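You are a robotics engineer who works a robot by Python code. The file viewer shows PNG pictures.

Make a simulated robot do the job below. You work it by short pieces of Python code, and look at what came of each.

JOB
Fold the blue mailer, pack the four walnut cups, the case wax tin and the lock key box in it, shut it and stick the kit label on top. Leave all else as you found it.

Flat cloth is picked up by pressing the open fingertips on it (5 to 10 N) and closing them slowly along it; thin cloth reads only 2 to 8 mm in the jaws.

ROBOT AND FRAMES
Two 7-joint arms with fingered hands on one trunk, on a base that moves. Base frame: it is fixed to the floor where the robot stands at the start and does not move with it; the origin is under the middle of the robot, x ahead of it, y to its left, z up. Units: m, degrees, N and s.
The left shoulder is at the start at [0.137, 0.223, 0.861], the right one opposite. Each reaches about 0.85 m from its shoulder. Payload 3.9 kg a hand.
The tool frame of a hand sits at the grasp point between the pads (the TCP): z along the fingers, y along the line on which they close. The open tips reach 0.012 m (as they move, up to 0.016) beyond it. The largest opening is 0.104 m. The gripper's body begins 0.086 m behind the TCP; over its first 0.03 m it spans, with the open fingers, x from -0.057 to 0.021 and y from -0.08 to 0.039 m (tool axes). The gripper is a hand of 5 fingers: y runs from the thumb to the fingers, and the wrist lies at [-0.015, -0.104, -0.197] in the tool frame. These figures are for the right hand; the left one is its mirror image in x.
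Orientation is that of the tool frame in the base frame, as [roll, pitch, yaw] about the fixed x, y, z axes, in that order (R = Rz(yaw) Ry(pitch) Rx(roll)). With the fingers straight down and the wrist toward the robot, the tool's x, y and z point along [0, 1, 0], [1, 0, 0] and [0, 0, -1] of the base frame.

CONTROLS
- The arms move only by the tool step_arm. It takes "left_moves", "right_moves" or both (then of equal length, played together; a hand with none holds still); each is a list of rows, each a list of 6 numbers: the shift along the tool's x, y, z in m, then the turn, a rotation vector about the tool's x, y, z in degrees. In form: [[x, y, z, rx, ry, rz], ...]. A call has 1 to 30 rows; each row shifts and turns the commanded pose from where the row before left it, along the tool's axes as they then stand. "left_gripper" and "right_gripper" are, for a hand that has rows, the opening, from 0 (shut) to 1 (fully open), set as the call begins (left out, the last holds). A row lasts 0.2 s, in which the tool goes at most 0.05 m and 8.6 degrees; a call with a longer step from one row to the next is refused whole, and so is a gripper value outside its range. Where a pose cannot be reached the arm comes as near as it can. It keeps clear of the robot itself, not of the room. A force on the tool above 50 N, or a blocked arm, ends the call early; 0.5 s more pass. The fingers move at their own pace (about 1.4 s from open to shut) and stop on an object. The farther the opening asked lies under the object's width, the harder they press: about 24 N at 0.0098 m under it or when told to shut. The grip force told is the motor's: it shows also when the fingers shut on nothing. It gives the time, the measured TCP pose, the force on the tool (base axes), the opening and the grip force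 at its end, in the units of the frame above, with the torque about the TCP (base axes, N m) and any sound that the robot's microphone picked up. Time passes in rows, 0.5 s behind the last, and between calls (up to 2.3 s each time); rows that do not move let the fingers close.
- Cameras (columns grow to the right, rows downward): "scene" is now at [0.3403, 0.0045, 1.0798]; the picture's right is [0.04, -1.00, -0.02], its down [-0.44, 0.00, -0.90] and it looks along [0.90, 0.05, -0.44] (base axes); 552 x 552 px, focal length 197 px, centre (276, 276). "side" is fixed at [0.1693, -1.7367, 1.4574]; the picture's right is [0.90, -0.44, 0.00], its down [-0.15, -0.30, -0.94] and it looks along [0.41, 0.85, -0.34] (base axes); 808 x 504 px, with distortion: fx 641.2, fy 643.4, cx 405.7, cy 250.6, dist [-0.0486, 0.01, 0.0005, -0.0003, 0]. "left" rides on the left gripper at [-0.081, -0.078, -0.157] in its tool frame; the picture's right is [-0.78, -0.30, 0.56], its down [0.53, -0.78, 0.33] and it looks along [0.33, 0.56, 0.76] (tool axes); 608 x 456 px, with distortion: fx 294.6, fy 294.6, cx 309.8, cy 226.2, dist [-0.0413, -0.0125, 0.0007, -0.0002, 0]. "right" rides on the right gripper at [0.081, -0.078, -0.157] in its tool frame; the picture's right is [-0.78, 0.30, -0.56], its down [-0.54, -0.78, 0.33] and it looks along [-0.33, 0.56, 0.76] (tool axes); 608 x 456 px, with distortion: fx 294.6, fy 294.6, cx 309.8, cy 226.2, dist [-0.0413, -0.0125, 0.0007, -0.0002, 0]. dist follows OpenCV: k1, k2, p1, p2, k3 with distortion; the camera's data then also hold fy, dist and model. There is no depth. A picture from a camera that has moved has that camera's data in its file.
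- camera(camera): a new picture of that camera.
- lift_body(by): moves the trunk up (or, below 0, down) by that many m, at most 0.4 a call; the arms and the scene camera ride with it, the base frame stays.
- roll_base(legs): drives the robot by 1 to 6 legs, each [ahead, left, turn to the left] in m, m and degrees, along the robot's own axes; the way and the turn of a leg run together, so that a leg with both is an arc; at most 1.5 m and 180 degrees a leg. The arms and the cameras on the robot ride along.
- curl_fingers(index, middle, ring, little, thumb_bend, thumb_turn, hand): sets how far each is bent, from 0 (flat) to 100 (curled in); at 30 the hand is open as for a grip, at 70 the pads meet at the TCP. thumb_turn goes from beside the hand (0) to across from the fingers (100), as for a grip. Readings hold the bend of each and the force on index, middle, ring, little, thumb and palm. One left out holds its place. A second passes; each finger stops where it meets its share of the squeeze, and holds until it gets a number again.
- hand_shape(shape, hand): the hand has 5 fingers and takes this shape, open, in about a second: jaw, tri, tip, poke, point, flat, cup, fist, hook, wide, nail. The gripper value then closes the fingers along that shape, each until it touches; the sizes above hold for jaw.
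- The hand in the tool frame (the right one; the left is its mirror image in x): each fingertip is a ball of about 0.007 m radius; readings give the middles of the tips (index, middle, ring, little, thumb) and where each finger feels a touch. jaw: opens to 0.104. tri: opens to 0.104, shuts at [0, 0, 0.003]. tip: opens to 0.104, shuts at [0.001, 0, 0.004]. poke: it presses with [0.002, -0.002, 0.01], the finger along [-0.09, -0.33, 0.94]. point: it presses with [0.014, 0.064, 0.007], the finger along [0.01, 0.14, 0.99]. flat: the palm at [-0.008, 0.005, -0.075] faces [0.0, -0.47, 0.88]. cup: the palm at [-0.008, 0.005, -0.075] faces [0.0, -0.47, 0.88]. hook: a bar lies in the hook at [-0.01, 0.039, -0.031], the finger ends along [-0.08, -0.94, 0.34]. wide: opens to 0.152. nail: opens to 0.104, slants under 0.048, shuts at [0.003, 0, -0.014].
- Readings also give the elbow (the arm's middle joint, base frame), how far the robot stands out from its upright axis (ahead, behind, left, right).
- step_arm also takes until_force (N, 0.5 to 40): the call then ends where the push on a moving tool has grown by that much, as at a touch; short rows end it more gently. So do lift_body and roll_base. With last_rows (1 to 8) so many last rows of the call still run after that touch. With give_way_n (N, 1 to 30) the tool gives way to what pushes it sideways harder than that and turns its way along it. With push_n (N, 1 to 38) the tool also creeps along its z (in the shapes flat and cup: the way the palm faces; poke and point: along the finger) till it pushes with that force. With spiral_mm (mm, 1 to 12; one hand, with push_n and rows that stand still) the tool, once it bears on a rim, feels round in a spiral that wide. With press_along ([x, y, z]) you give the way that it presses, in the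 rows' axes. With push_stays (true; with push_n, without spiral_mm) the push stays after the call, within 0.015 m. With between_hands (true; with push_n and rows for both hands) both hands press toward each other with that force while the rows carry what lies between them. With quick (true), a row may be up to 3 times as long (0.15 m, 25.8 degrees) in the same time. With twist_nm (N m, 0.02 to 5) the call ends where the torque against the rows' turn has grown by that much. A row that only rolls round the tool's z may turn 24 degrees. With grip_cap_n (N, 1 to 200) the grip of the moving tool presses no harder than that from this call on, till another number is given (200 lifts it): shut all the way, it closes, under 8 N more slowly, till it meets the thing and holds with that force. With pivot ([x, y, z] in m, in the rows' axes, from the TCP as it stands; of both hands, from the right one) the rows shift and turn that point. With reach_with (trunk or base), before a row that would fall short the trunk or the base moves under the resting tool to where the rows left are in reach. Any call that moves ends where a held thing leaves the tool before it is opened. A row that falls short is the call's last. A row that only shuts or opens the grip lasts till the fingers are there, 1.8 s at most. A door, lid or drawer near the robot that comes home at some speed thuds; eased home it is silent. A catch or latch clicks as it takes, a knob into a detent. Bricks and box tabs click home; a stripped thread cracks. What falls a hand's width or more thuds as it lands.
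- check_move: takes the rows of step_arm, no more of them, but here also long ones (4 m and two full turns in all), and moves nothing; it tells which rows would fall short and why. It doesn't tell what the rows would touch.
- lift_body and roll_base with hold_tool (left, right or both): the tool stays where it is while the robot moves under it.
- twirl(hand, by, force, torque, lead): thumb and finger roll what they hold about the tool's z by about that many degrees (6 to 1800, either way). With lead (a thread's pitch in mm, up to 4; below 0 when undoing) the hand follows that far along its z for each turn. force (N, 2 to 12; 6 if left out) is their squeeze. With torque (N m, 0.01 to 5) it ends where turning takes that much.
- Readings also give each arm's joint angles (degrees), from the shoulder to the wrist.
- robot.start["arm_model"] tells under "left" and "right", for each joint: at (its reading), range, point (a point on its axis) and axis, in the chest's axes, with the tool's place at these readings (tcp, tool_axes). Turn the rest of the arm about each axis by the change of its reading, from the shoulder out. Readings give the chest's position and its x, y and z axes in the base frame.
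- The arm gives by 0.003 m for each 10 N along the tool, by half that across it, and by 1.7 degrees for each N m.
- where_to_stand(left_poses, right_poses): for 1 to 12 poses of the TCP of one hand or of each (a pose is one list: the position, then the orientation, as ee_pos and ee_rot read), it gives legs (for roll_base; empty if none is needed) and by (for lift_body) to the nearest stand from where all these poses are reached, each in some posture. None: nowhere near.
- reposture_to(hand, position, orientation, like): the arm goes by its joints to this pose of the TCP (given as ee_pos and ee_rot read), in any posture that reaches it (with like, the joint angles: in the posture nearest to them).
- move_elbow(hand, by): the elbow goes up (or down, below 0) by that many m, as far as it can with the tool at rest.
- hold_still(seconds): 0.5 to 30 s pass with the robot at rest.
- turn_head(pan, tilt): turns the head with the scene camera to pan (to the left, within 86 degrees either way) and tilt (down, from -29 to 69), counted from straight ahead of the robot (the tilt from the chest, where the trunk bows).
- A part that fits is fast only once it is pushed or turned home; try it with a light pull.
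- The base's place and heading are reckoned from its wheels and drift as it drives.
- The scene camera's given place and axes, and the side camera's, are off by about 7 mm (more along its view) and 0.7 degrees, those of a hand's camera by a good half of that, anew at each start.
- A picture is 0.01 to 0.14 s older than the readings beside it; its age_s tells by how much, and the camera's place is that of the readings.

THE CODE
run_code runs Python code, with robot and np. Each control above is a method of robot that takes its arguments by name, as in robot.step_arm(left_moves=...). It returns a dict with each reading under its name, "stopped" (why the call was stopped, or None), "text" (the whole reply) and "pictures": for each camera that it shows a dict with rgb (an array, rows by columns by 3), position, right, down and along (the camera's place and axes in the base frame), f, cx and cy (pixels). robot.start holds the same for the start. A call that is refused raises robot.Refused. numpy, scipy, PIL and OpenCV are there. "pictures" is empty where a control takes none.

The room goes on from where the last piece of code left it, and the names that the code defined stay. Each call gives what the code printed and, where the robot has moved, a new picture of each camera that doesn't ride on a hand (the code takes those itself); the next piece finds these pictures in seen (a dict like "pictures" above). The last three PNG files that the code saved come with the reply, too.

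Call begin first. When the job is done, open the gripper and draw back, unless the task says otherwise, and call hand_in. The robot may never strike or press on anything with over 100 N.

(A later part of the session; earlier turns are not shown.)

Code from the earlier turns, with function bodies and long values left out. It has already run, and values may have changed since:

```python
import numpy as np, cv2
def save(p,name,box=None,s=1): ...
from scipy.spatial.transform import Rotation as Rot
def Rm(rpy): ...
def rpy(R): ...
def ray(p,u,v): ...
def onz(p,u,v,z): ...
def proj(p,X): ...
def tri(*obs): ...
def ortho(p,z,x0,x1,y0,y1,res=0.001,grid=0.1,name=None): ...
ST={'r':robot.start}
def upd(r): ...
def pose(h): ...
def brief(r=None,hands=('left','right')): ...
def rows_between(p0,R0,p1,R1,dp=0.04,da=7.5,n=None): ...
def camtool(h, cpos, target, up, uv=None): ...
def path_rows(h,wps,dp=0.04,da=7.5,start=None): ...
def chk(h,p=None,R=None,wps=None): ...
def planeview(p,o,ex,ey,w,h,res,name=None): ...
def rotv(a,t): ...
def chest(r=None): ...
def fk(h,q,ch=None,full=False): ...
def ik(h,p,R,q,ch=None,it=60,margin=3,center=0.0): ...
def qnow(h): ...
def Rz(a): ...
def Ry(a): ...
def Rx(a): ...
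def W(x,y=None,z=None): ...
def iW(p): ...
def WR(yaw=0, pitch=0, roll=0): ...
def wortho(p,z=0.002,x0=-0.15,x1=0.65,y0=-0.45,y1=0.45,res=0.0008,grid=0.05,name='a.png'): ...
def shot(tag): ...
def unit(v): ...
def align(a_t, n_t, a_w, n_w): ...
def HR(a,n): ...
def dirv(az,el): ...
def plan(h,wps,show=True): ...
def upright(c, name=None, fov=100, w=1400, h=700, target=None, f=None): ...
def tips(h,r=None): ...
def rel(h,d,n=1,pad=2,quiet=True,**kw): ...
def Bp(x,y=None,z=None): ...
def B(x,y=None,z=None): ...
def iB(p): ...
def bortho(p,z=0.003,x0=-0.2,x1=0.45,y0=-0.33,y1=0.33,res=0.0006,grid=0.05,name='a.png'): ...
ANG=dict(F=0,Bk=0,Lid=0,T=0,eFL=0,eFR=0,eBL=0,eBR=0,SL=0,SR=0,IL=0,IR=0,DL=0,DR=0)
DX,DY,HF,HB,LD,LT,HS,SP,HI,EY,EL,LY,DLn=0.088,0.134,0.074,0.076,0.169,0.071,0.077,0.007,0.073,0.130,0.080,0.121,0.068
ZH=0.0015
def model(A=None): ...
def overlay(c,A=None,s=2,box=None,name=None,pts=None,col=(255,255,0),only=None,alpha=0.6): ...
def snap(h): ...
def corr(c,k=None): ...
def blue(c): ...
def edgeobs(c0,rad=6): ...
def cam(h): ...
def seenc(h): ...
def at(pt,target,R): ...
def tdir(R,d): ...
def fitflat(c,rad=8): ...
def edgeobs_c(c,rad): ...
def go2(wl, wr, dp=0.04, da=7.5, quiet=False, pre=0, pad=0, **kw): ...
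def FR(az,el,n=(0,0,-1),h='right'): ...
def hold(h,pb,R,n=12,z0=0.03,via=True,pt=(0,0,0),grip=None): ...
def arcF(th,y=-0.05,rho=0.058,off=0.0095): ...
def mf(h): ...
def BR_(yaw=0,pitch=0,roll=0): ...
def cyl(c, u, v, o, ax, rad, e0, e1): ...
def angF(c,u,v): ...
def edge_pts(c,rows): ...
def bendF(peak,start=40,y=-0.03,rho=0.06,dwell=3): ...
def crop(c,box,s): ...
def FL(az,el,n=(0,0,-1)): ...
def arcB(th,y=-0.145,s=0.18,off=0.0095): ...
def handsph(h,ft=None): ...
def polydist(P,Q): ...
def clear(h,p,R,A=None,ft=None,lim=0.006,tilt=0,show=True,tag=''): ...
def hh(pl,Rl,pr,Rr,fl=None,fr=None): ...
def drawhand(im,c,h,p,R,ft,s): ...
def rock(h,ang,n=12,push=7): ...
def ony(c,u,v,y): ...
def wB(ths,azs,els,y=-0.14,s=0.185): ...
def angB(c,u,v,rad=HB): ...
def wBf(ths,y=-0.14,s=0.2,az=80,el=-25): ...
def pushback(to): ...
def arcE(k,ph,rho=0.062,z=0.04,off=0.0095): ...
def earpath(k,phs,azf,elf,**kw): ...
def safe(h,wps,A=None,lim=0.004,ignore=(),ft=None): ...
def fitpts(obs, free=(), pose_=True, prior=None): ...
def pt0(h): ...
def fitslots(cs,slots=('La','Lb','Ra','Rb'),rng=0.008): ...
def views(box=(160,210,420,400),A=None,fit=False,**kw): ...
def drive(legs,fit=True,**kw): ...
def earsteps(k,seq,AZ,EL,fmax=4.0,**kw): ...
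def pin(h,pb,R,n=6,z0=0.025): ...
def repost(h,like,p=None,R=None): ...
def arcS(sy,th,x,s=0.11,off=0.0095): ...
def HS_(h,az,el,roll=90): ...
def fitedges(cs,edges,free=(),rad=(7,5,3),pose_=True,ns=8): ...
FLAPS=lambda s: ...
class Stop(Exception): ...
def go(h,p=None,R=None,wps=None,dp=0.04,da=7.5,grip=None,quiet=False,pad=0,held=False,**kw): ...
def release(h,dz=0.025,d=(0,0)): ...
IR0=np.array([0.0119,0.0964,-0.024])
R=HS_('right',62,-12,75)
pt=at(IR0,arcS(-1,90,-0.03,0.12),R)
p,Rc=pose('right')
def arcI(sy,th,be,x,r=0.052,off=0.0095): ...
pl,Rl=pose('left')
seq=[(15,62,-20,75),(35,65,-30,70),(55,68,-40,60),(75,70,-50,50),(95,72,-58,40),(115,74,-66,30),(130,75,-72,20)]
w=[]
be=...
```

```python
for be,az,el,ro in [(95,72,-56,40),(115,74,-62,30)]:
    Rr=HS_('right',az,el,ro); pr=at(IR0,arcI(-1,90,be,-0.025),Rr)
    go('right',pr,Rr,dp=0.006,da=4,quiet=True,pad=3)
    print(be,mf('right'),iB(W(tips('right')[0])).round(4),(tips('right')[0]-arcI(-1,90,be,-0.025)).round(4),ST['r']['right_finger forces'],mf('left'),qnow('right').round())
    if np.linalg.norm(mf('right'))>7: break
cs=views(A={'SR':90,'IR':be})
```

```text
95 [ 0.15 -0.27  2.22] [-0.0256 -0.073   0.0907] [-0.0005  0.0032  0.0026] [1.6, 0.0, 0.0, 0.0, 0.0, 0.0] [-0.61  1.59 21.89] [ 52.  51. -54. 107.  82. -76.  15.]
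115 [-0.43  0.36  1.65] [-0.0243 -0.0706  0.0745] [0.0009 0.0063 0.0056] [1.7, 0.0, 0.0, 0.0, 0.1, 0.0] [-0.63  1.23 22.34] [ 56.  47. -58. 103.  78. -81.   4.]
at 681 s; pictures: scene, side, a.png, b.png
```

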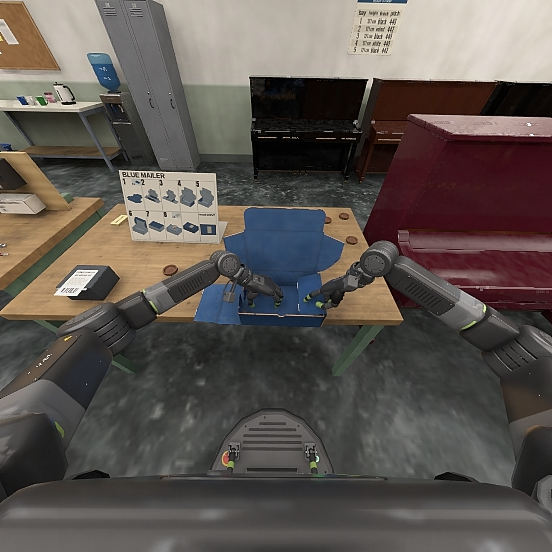

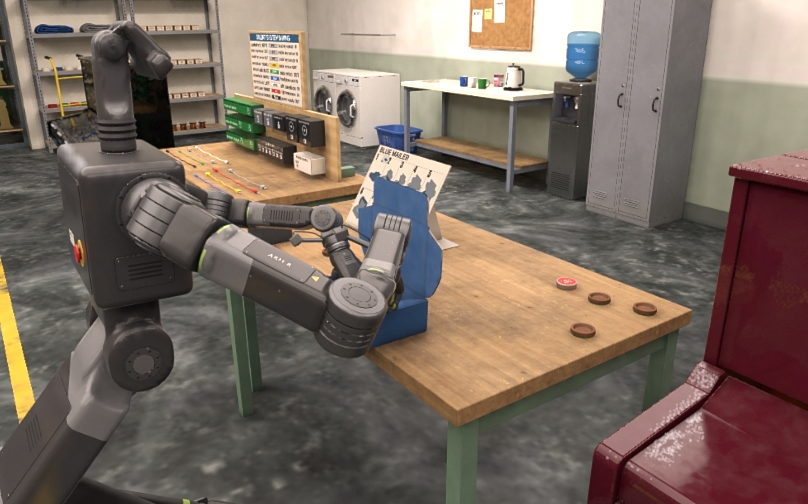

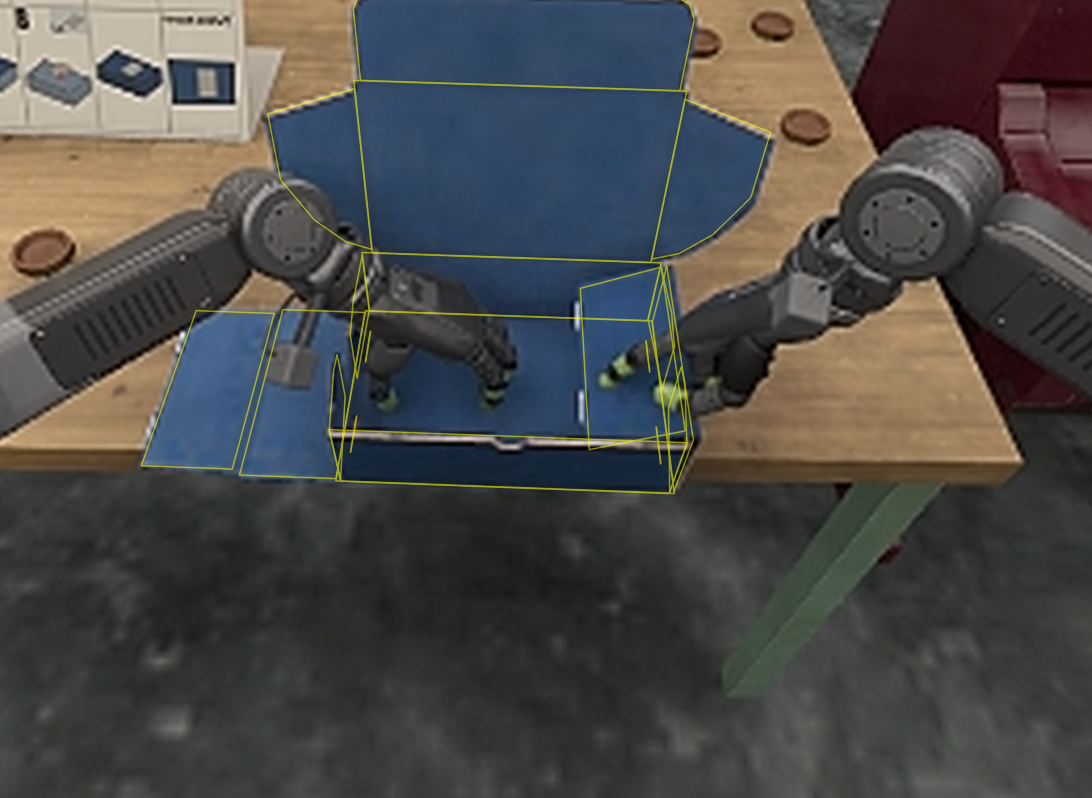

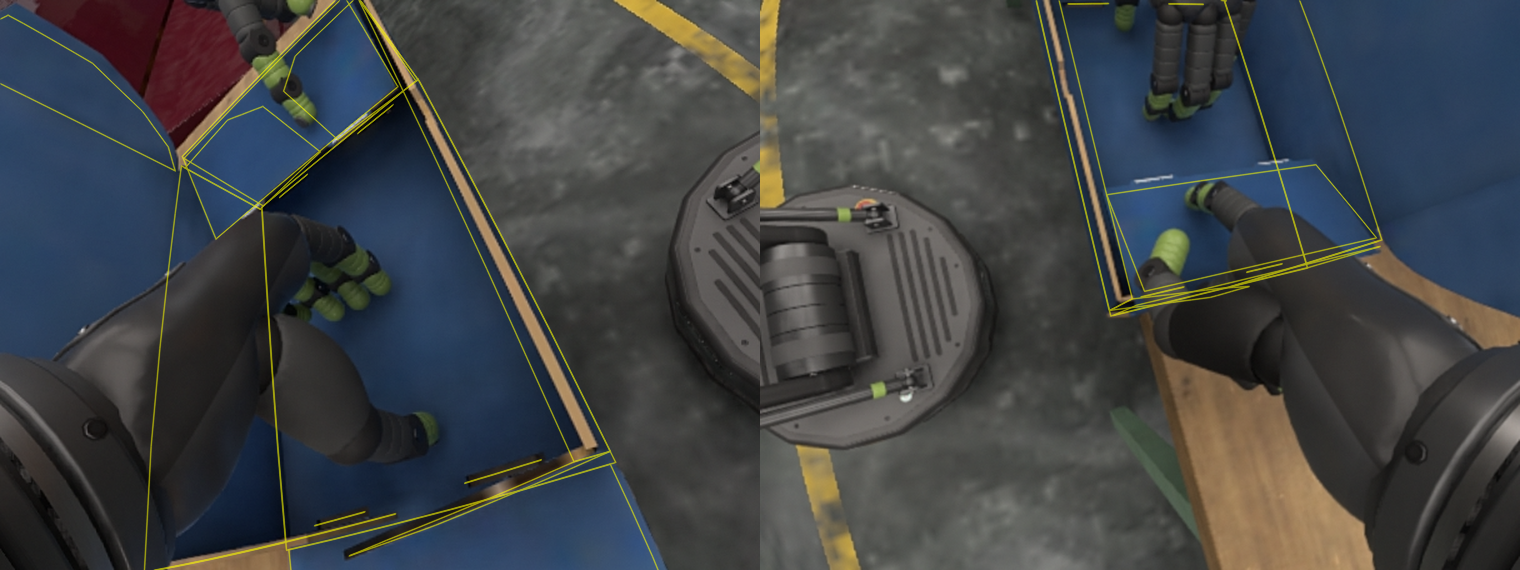

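```python
for th,be,az,el,ro in [(86,130,76,-68,20),(82,145,78,-74,15)]:
    Rr=HS_('right',az,el,ro); tg=arcI(-1,th,be,-0.022,r=0.054); pr=at(IR0,tg,Rr)
    clear('right',pr,Rr,{'SR':th,'IR':be})
    go('right',pr,Rr,dp=0.005,da=4,quiet=True,pad=3)
    print(be,mf('right'),iB(W(tips('right')[0])).round(4),(tips('right')[0]-tg).round(4),ST['r']['right_finger forces'],mf('left'),qnow('right').round())
    if np.linalg.norm(mf('right'))>7: break
cs=views(A={'SR':th,'IR':be})
```

```text
['IR-thumbtip 5']
130 [0.23 0.89 1.65] [-0.0294 -0.0791  0.0579] [-0.0073  0.0051  0.0003] [1.8, 0.0, 0.0, 0.1, 0.0, 0.0] [-0.88  0.85 22.58] [ 60.  44. -61.  99.  76. -86.  -7.]
 ['eFR-thumbtip 4', 'SR-thumbtip 5', 'IR-indextip 3', 'IR-thumbtip -2']
145 [-0.32  1.51  2.06] [-0.0186 -0.084   0.0531] [0.0037 0.0105 0.0054] [1.0, 0.0, 0.0, 0.1, 0.8, 0.0] [-0.47  0.33 22.43] [ 63.  42. -64.  97.  73. -90. -13.]
at 686 s; pictures: scene, side, a.png, b.png
```

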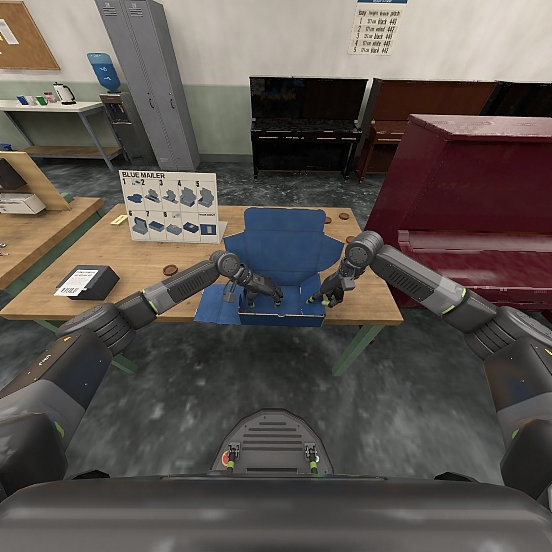

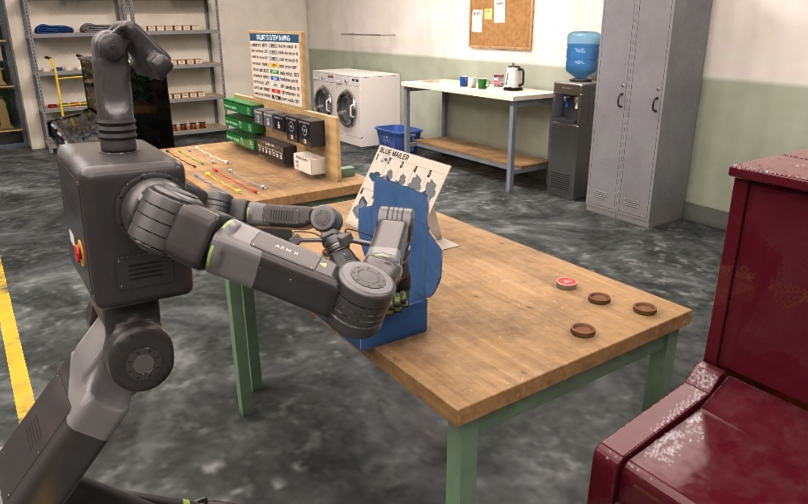

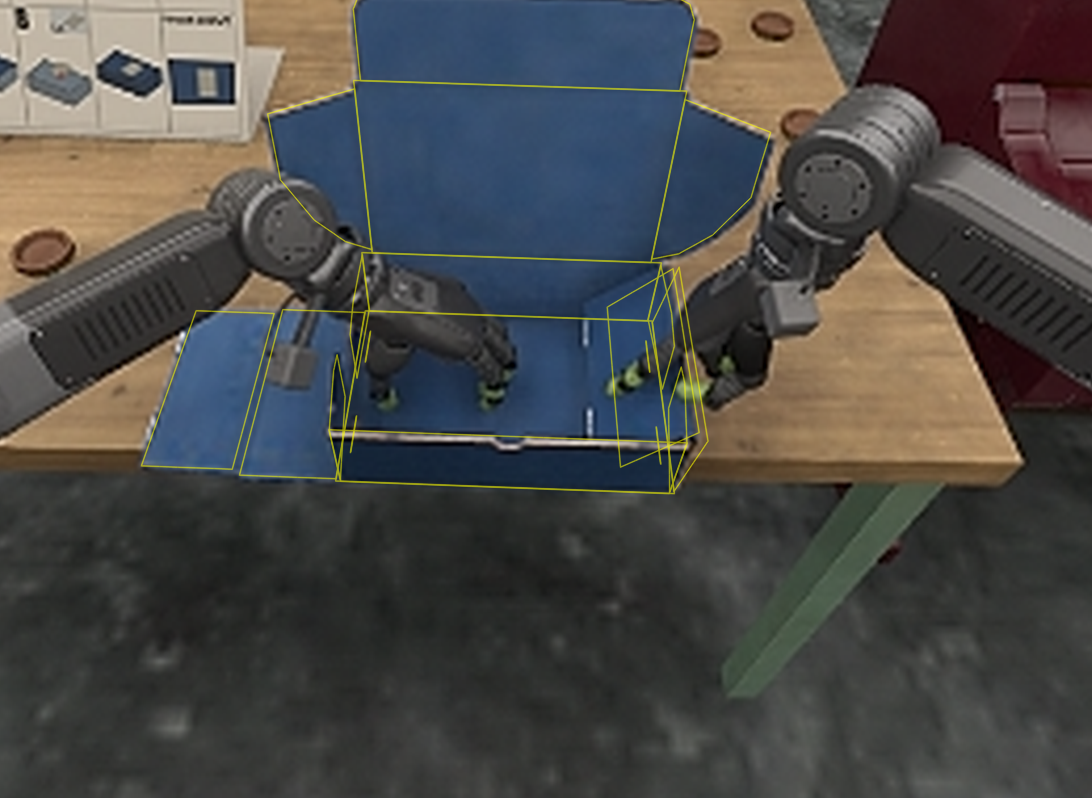

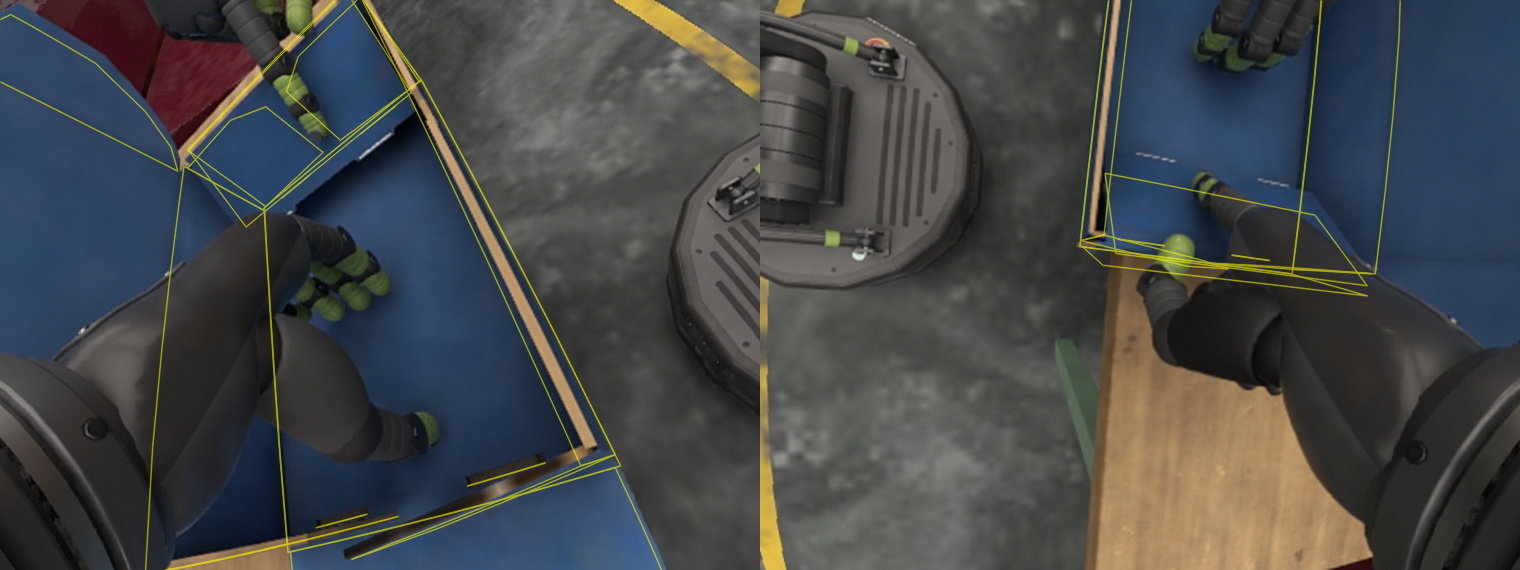

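```python
w=[]
for be,az,el,ro in [(115,74,-62,30),(90,74,-56,30),(60,74,-50,30)]:
    Rr=HS_('right',az,el,ro); w.append((at(IR0,arcI(-1,90,be,-0.025,r=0.055),Rr),Rr))
w.append((at(IR0,Bp(-0.03,-0.13,0.19),Rr),Rr))
go('right',wps=w,dp=0.01,da=5)
cs=views(A={'SR':70,'IR':80})
```

```text
t=690.6 stopped=None
 R p=[0.627, -0.6458, 0.959] rot=[-170.7, -17.5, 146.2] F=[0.5, 0.0, -1.0] w=0.0474 gf=0.1 ff=[0.0, 0.0, 0.0, 0.0, 0.0, 0.0]
  right joints allow a turn about the tool's z of: [190.0, -150.0]
at 691 s; pictures: scene, side, a.png, b.png
```

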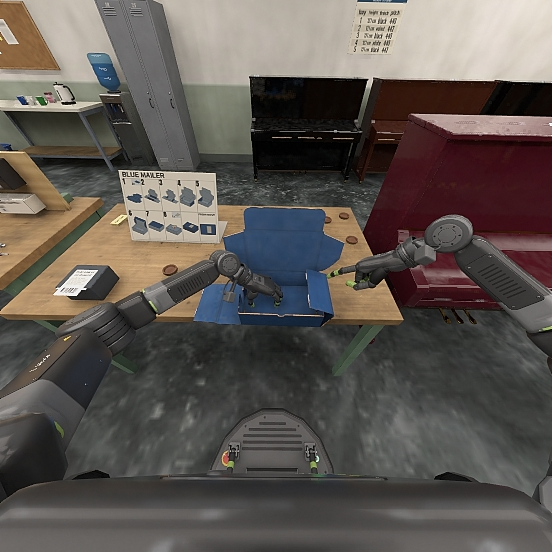

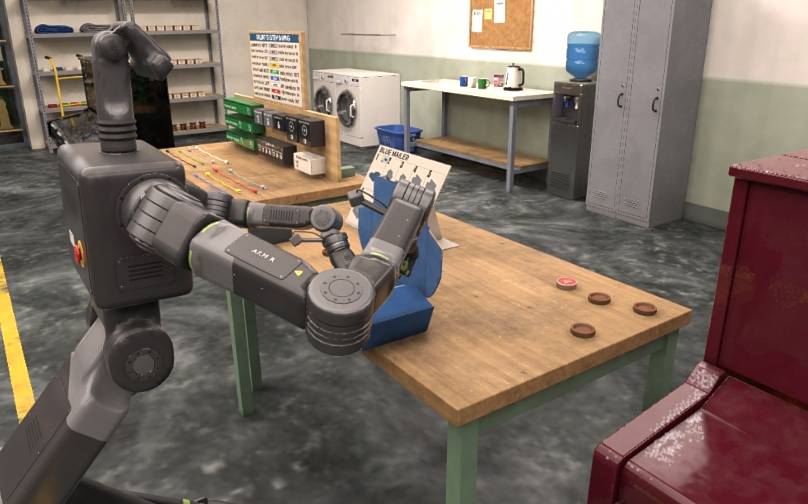

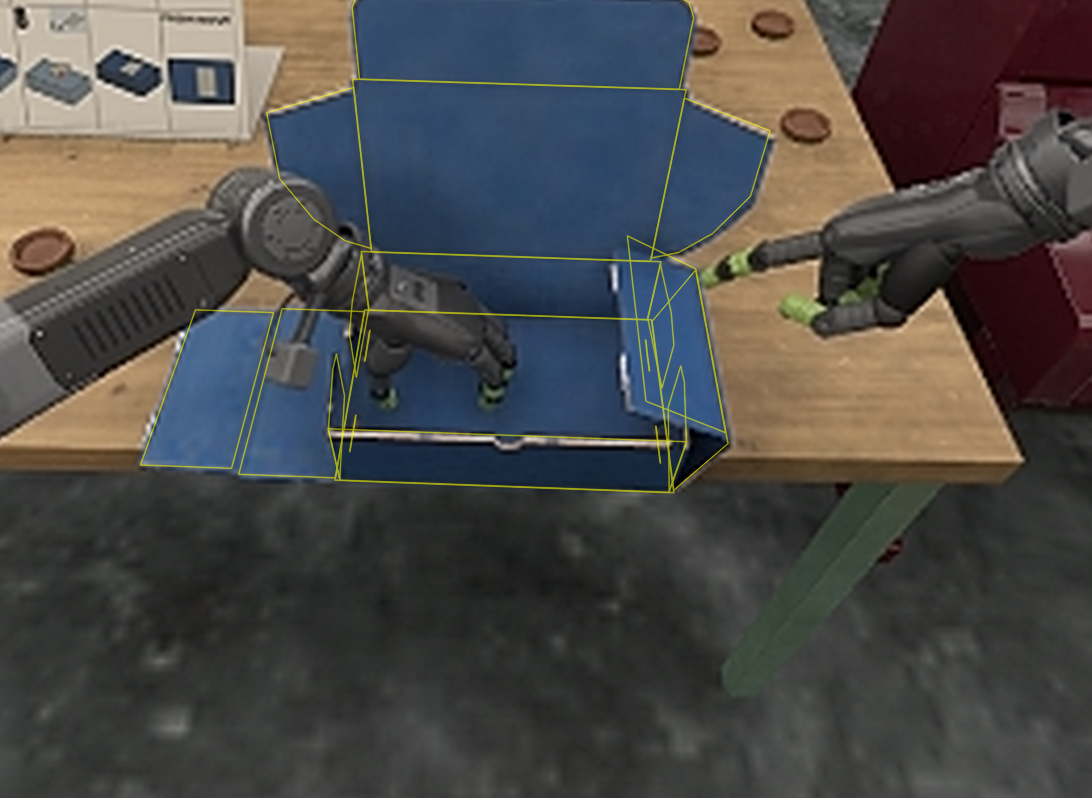

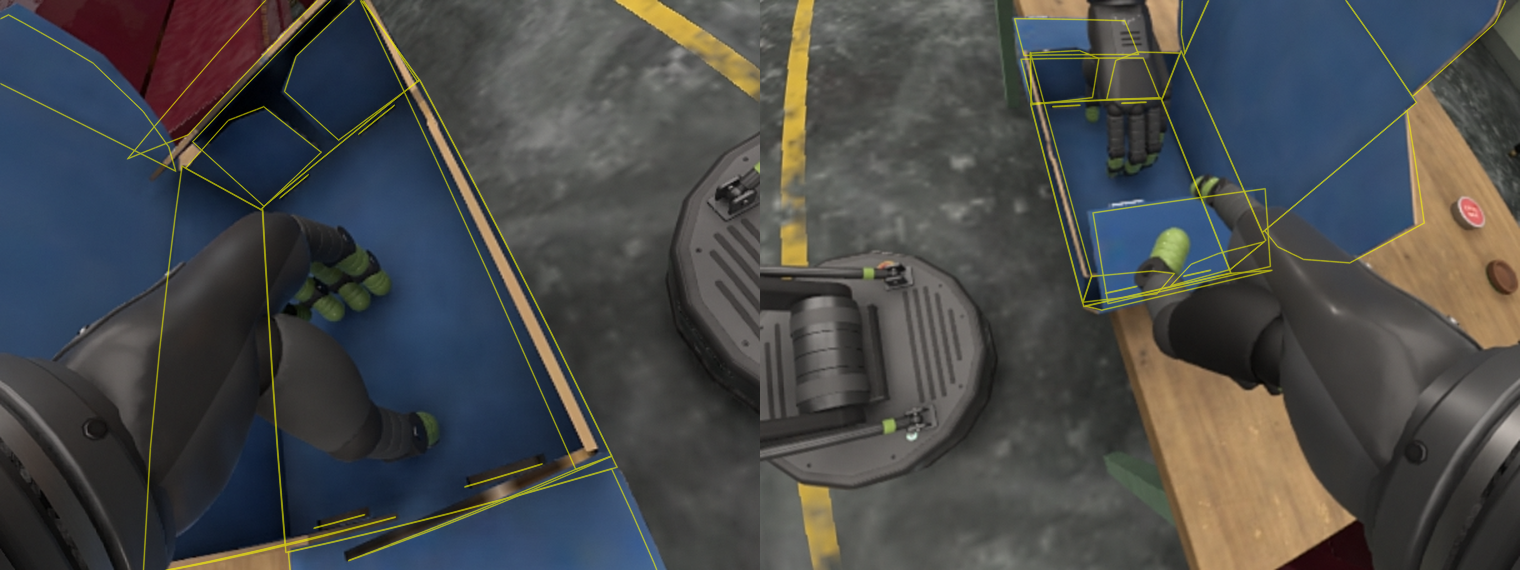

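```python
ANG.update(SR=70,IR=96,F=87,eFR=90,eBR=90)
RP=BR_(90)
pA=B(-0.015,-0.165,0.17)
print(safe('right',[(pA,RP)])); plan('right',[(pA,RP),(B(-0.015,-0.13,0.04),RP)]); chk('right',wps=[(pA,RP),(B(-0.015,-0.13,0.04),RP)])
go('right',pA,RP)
upd(robot.hand_shape(shape='jaw',hand='right'))
FT={}
for b,tb in ((68,68),(55,62),(40,55),(20,65),(0,65)):
    upd(robot.curl_fingers(index=b,middle=b,ring=b,little=b,thumb_bend=tb,thumb_turn=100,hand='right')); r=upd(robot.hold_still(seconds=0.6))
    FT[b]=np.array(r['right_fingertips']); print(b,tb,r['right_bend'],r['right_fingertips'])
cs=views()
```

```text
True
 q [ 63.  43. -48.  88.  97. -87. -51.] err 0.000 elbow [-0.204 -0.438  0.273] wrist [ 0.046 -0.295  0.367]
 q [ 52.  38. -53.  83.  89. -74. -58.] err 0.000 elbow [-0.214 -0.413  0.219] wrist [ 0.046 -0.26   0.237]
every row is in reach
right fingertips at the last pose, as now bent (base frame): [[0.665, -0.461, 0.845], [0.699, -0.56, 0.878], [0.715, -0.561, 0.884], [0.727, -0.56, 0.888], [0.663, -0.522, 0.856]]
t=692.6 stopped=None
 R p=[0.6945, -0.5886, 0.9505] rot=[179.9, 0.1, -172.8] F=[-0.3, -0.9, 0.4] w=0.0474 gf=0.1 ff=[0.0, 0.1, 0.0, 0.0, 0.0, 0.1]
  right joints allow a turn about the tool's z of: [200.0, -130.0]
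68 68 [68.0, 68.0, 68.0, 68.0, 68.0, 100.0] [[0.0057, 0.0101, 0.0039], [-0.0115, 0.0103, 0.0046], [-0.0284, 0.0101, -0.0003], [-0.0423, 0.0123, -0.0114], [0.0001, -0.0106, 0.0028]]
55 62 [56.0, 55.0, 56.0, 55.0, 61.0, 100.0] [[0.0062, 0.0264, 0.0046], [-0.0113, 0.0262, 0.0034], [-0.0272, 0.0272, 0.0003], [-0.043, 0.0288, -0.0127], [-0.0003, -0.0193, 0.0031]]
40 55 [40.0, 40.0, 40.0, 41.0, 49.0, 100.0] [[0.0058, 0.046, 0.0033], [-0.0112, 0.0459, 0.0034], [-0.0272, 0.0455, -0.0002], [-0.042, 0.046, -0.0138], [-0.0011, -0.0283, 0.0025]]
20 65 [20.0, 20.0, 20.0, 20.0, 66.0, 100.0] [[0.0061, 0.0716, -0.0027], [-0.0129, 0.0765, -0.0004], [-0.0291, 0.0728, -0.0052], [-0.0464, 0.0638, -0.0242], [0.0007, -0.0146, 0.0035]]
0 65 [7.0, 0.0, 0.0, 8.0, 70.0, 100.0] [[0.011, 0.0886, -0.0149], [-0.011, 0.1062, -0.0196], [-0.0319, 0.0986, -0.0241], [-0.0515, 0.0707, -0.03], [0.0007, -0.022, 0.0038]]
at 704 s; pictures: scene, side, a.png, b.png
```

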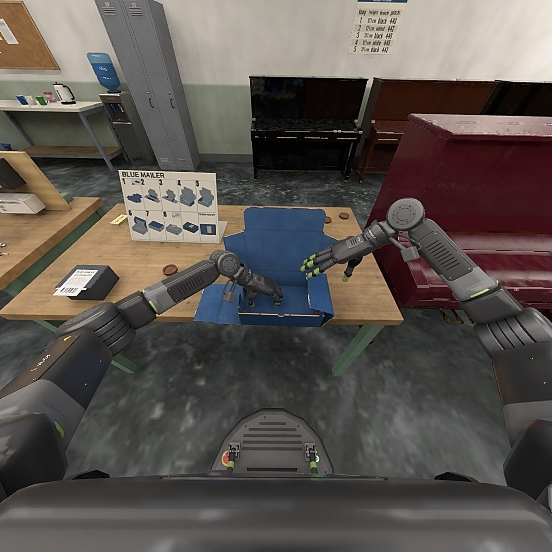

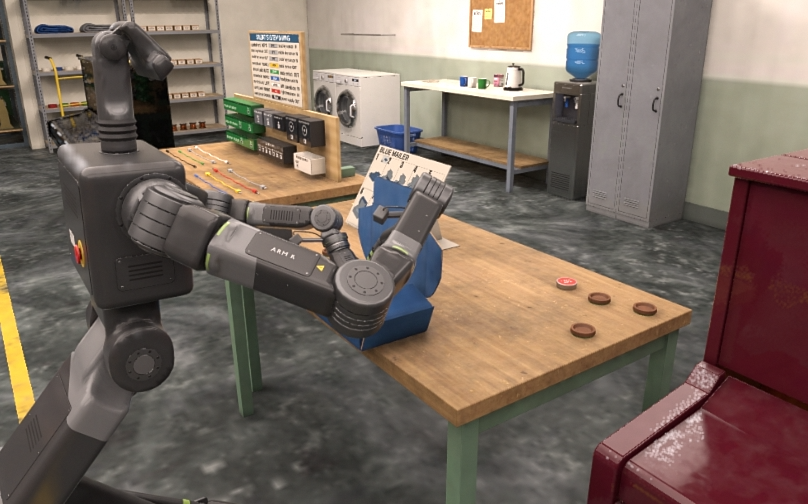

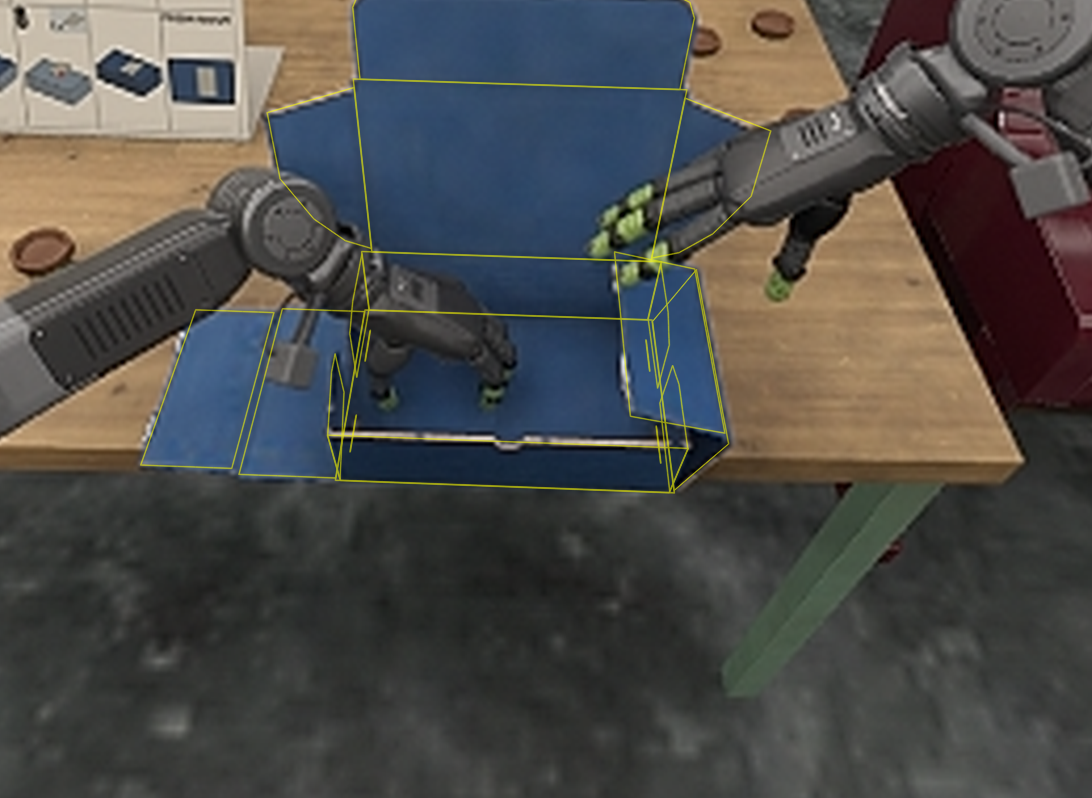

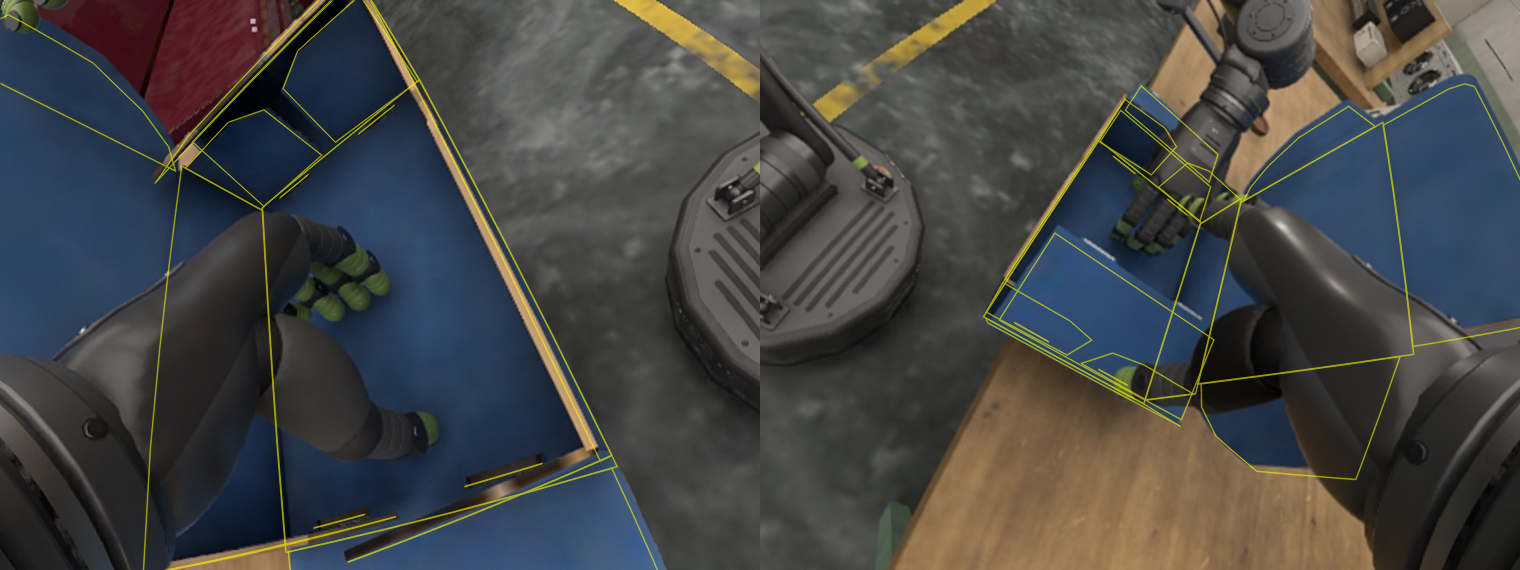

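```python
upd(robot.curl_fingers(index=12,middle=12,ring=12,little=12,thumb_bend=66,thumb_turn=100,hand='right')); r=upd(robot.hold_still(seconds=0.8)); print(r['right_bend'],r['right_fingertips'])
pl,Rl=pose('left')
for y,z in ((-0.168,0.085),(-0.166,0.062),(-0.148,0.055),(-0.136,0.048),(-0.131,0.044)):
    p=B(-0.012,y,z); print(hh(pl,Rl,p,RP),end=' ')
    go('right',p,RP,dp=0.006,quiet=True,pad=3)
    print(y,z,mf('right'),ST['r']['right_finger forces'],iB(W(tips('right')[4])).round(4),iB(W(tips('right')[1])).round(4),mf('left'))
    if np.linalg.norm(mf('right'))>7: break
cs=views(A={'SR':88,'IR':112})
```

```text
[11.0, 12.0, 12.0, 11.0, 35.0, 100.0] [[0.0086, 0.0818, -0.0111], [-0.0117, 0.0902, -0.0064], [-0.031, 0.0841, -0.0111], [-0.0493, 0.0692, -0.0277], [-0.0002, -0.0157, 0.0031]]
(76, 'middle', 'middletip') -0.168 0.085 [-0.12  0.73  0.36] [0.6, 0.1, 0.1, 0.0, 0.1, 0.0] [-0.0088 -0.1887  0.0796] [-0.0006 -0.0816  0.0897] [-0.86  1.1  22.55]
(68, 'middle', 'middletip') -0.166 0.062 [0.63 5.17 7.04] [5.5, 0.0, 0.9, 0.0, 0.0, 0.0] [-0.0101 -0.1932  0.0586] [-0.0014 -0.0734  0.072 ] [ 0.45  0.12 22.57]
at 712 s; pictures: scene, side, a.png, b.png
```

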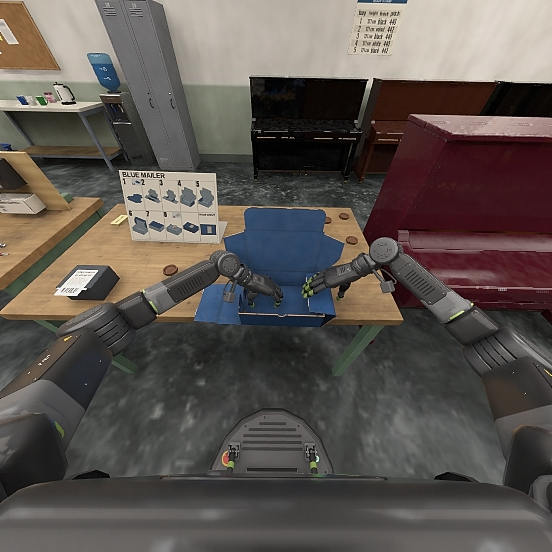

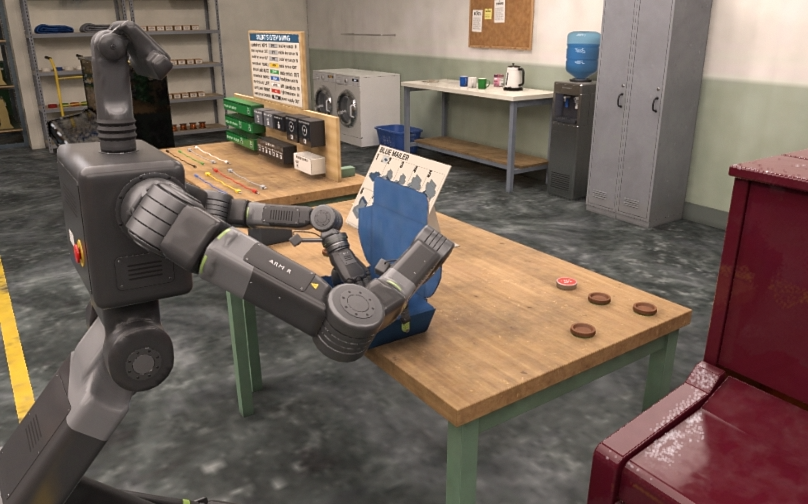

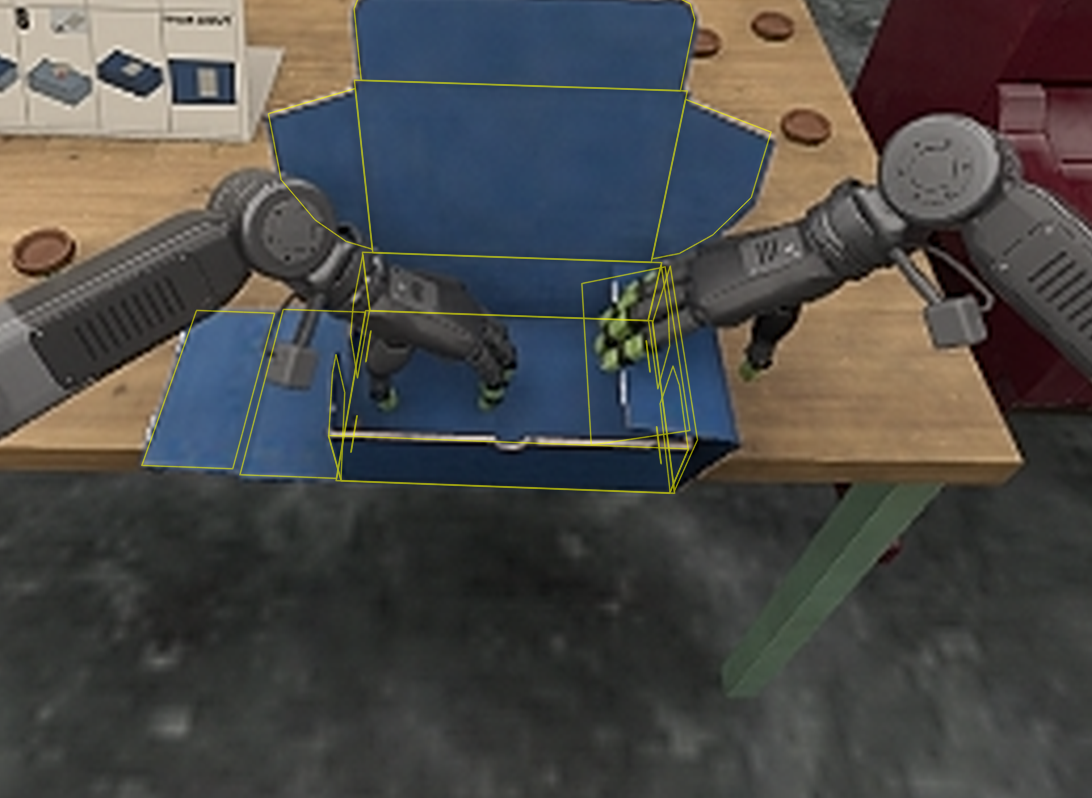

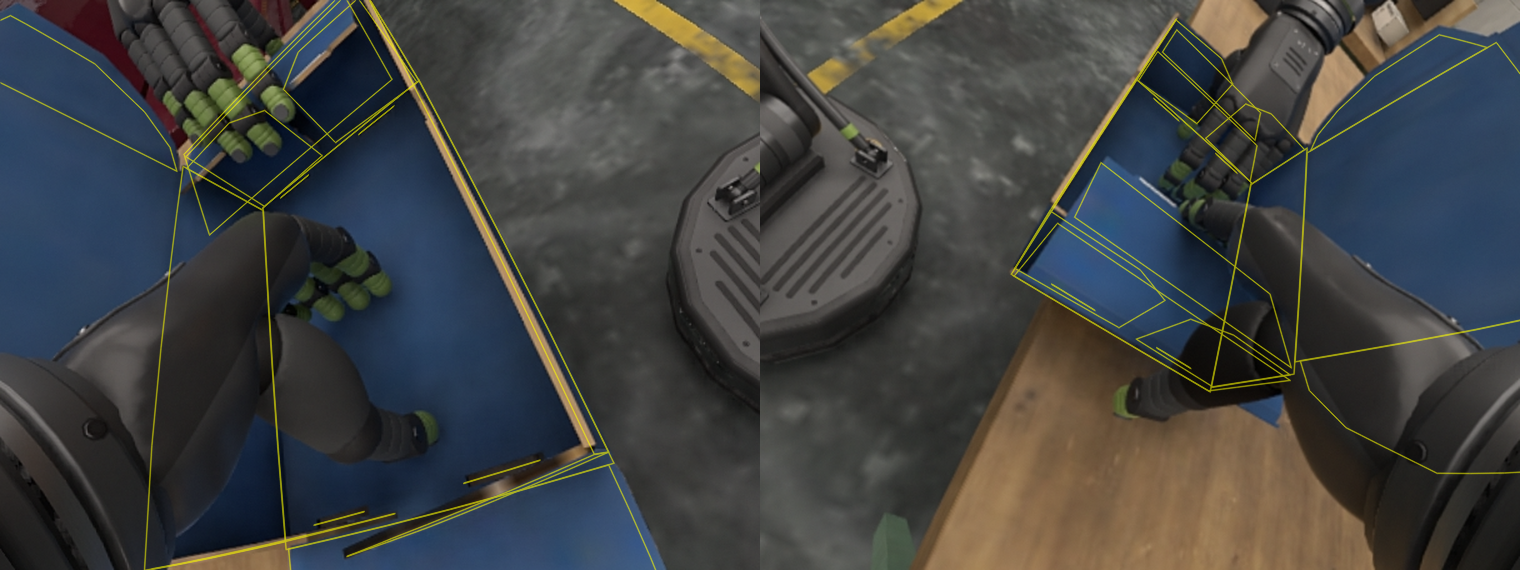

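```python
print(ST['r']['right_bend'],ST['r']['right_fingertips'])
for y,z in ((-0.163,0.069),(-0.150,0.068),(-0.138,0.065),(-0.128,0.060),(-0.124,0.052)):
    p=B(-0.012,y,z); print(hh(pl,Rl,p,RP),end=' ')
    go('right',p,RP,dp=0.005,quiet=True,pad=3)
    print(y,z,mf('right'),ST['r']['right_finger forces'],iB(W(tips('right')[4])).round(4),iB(W(tips('right')[1])).round(4),mf('left'),ST['r']['right_bend'])
    if np.linalg.norm(mf('right'))>7: break
cs=views(A={'SR':88,'IR':105})
```

```text
[9.0, 12.0, 10.0, 11.0, 33.0, 100.0] [[0.0095, 0.0862, -0.0128], [-0.0112, 0.0888, -0.0053], [-0.03, 0.0862, -0.0124], [-0.0493, 0.0692, -0.0277], [-0.0032, -0.0312, 0.0066]]
(66, 'middle', 'middletip') -0.163 0.069 [-0.2   5.26  4.7 ] [4.5, 0.1, 0.3, 0.1, 0.0, 0.0] [-0.0093 -0.194   0.0624] [-0.002  -0.074   0.0741] [-0.13  0.28 22.28] [10.0, 12.0, 12.0, 11.0, 33.0, 100.0]
at 713 s; pictures: scene, side, a.png, b.png
```

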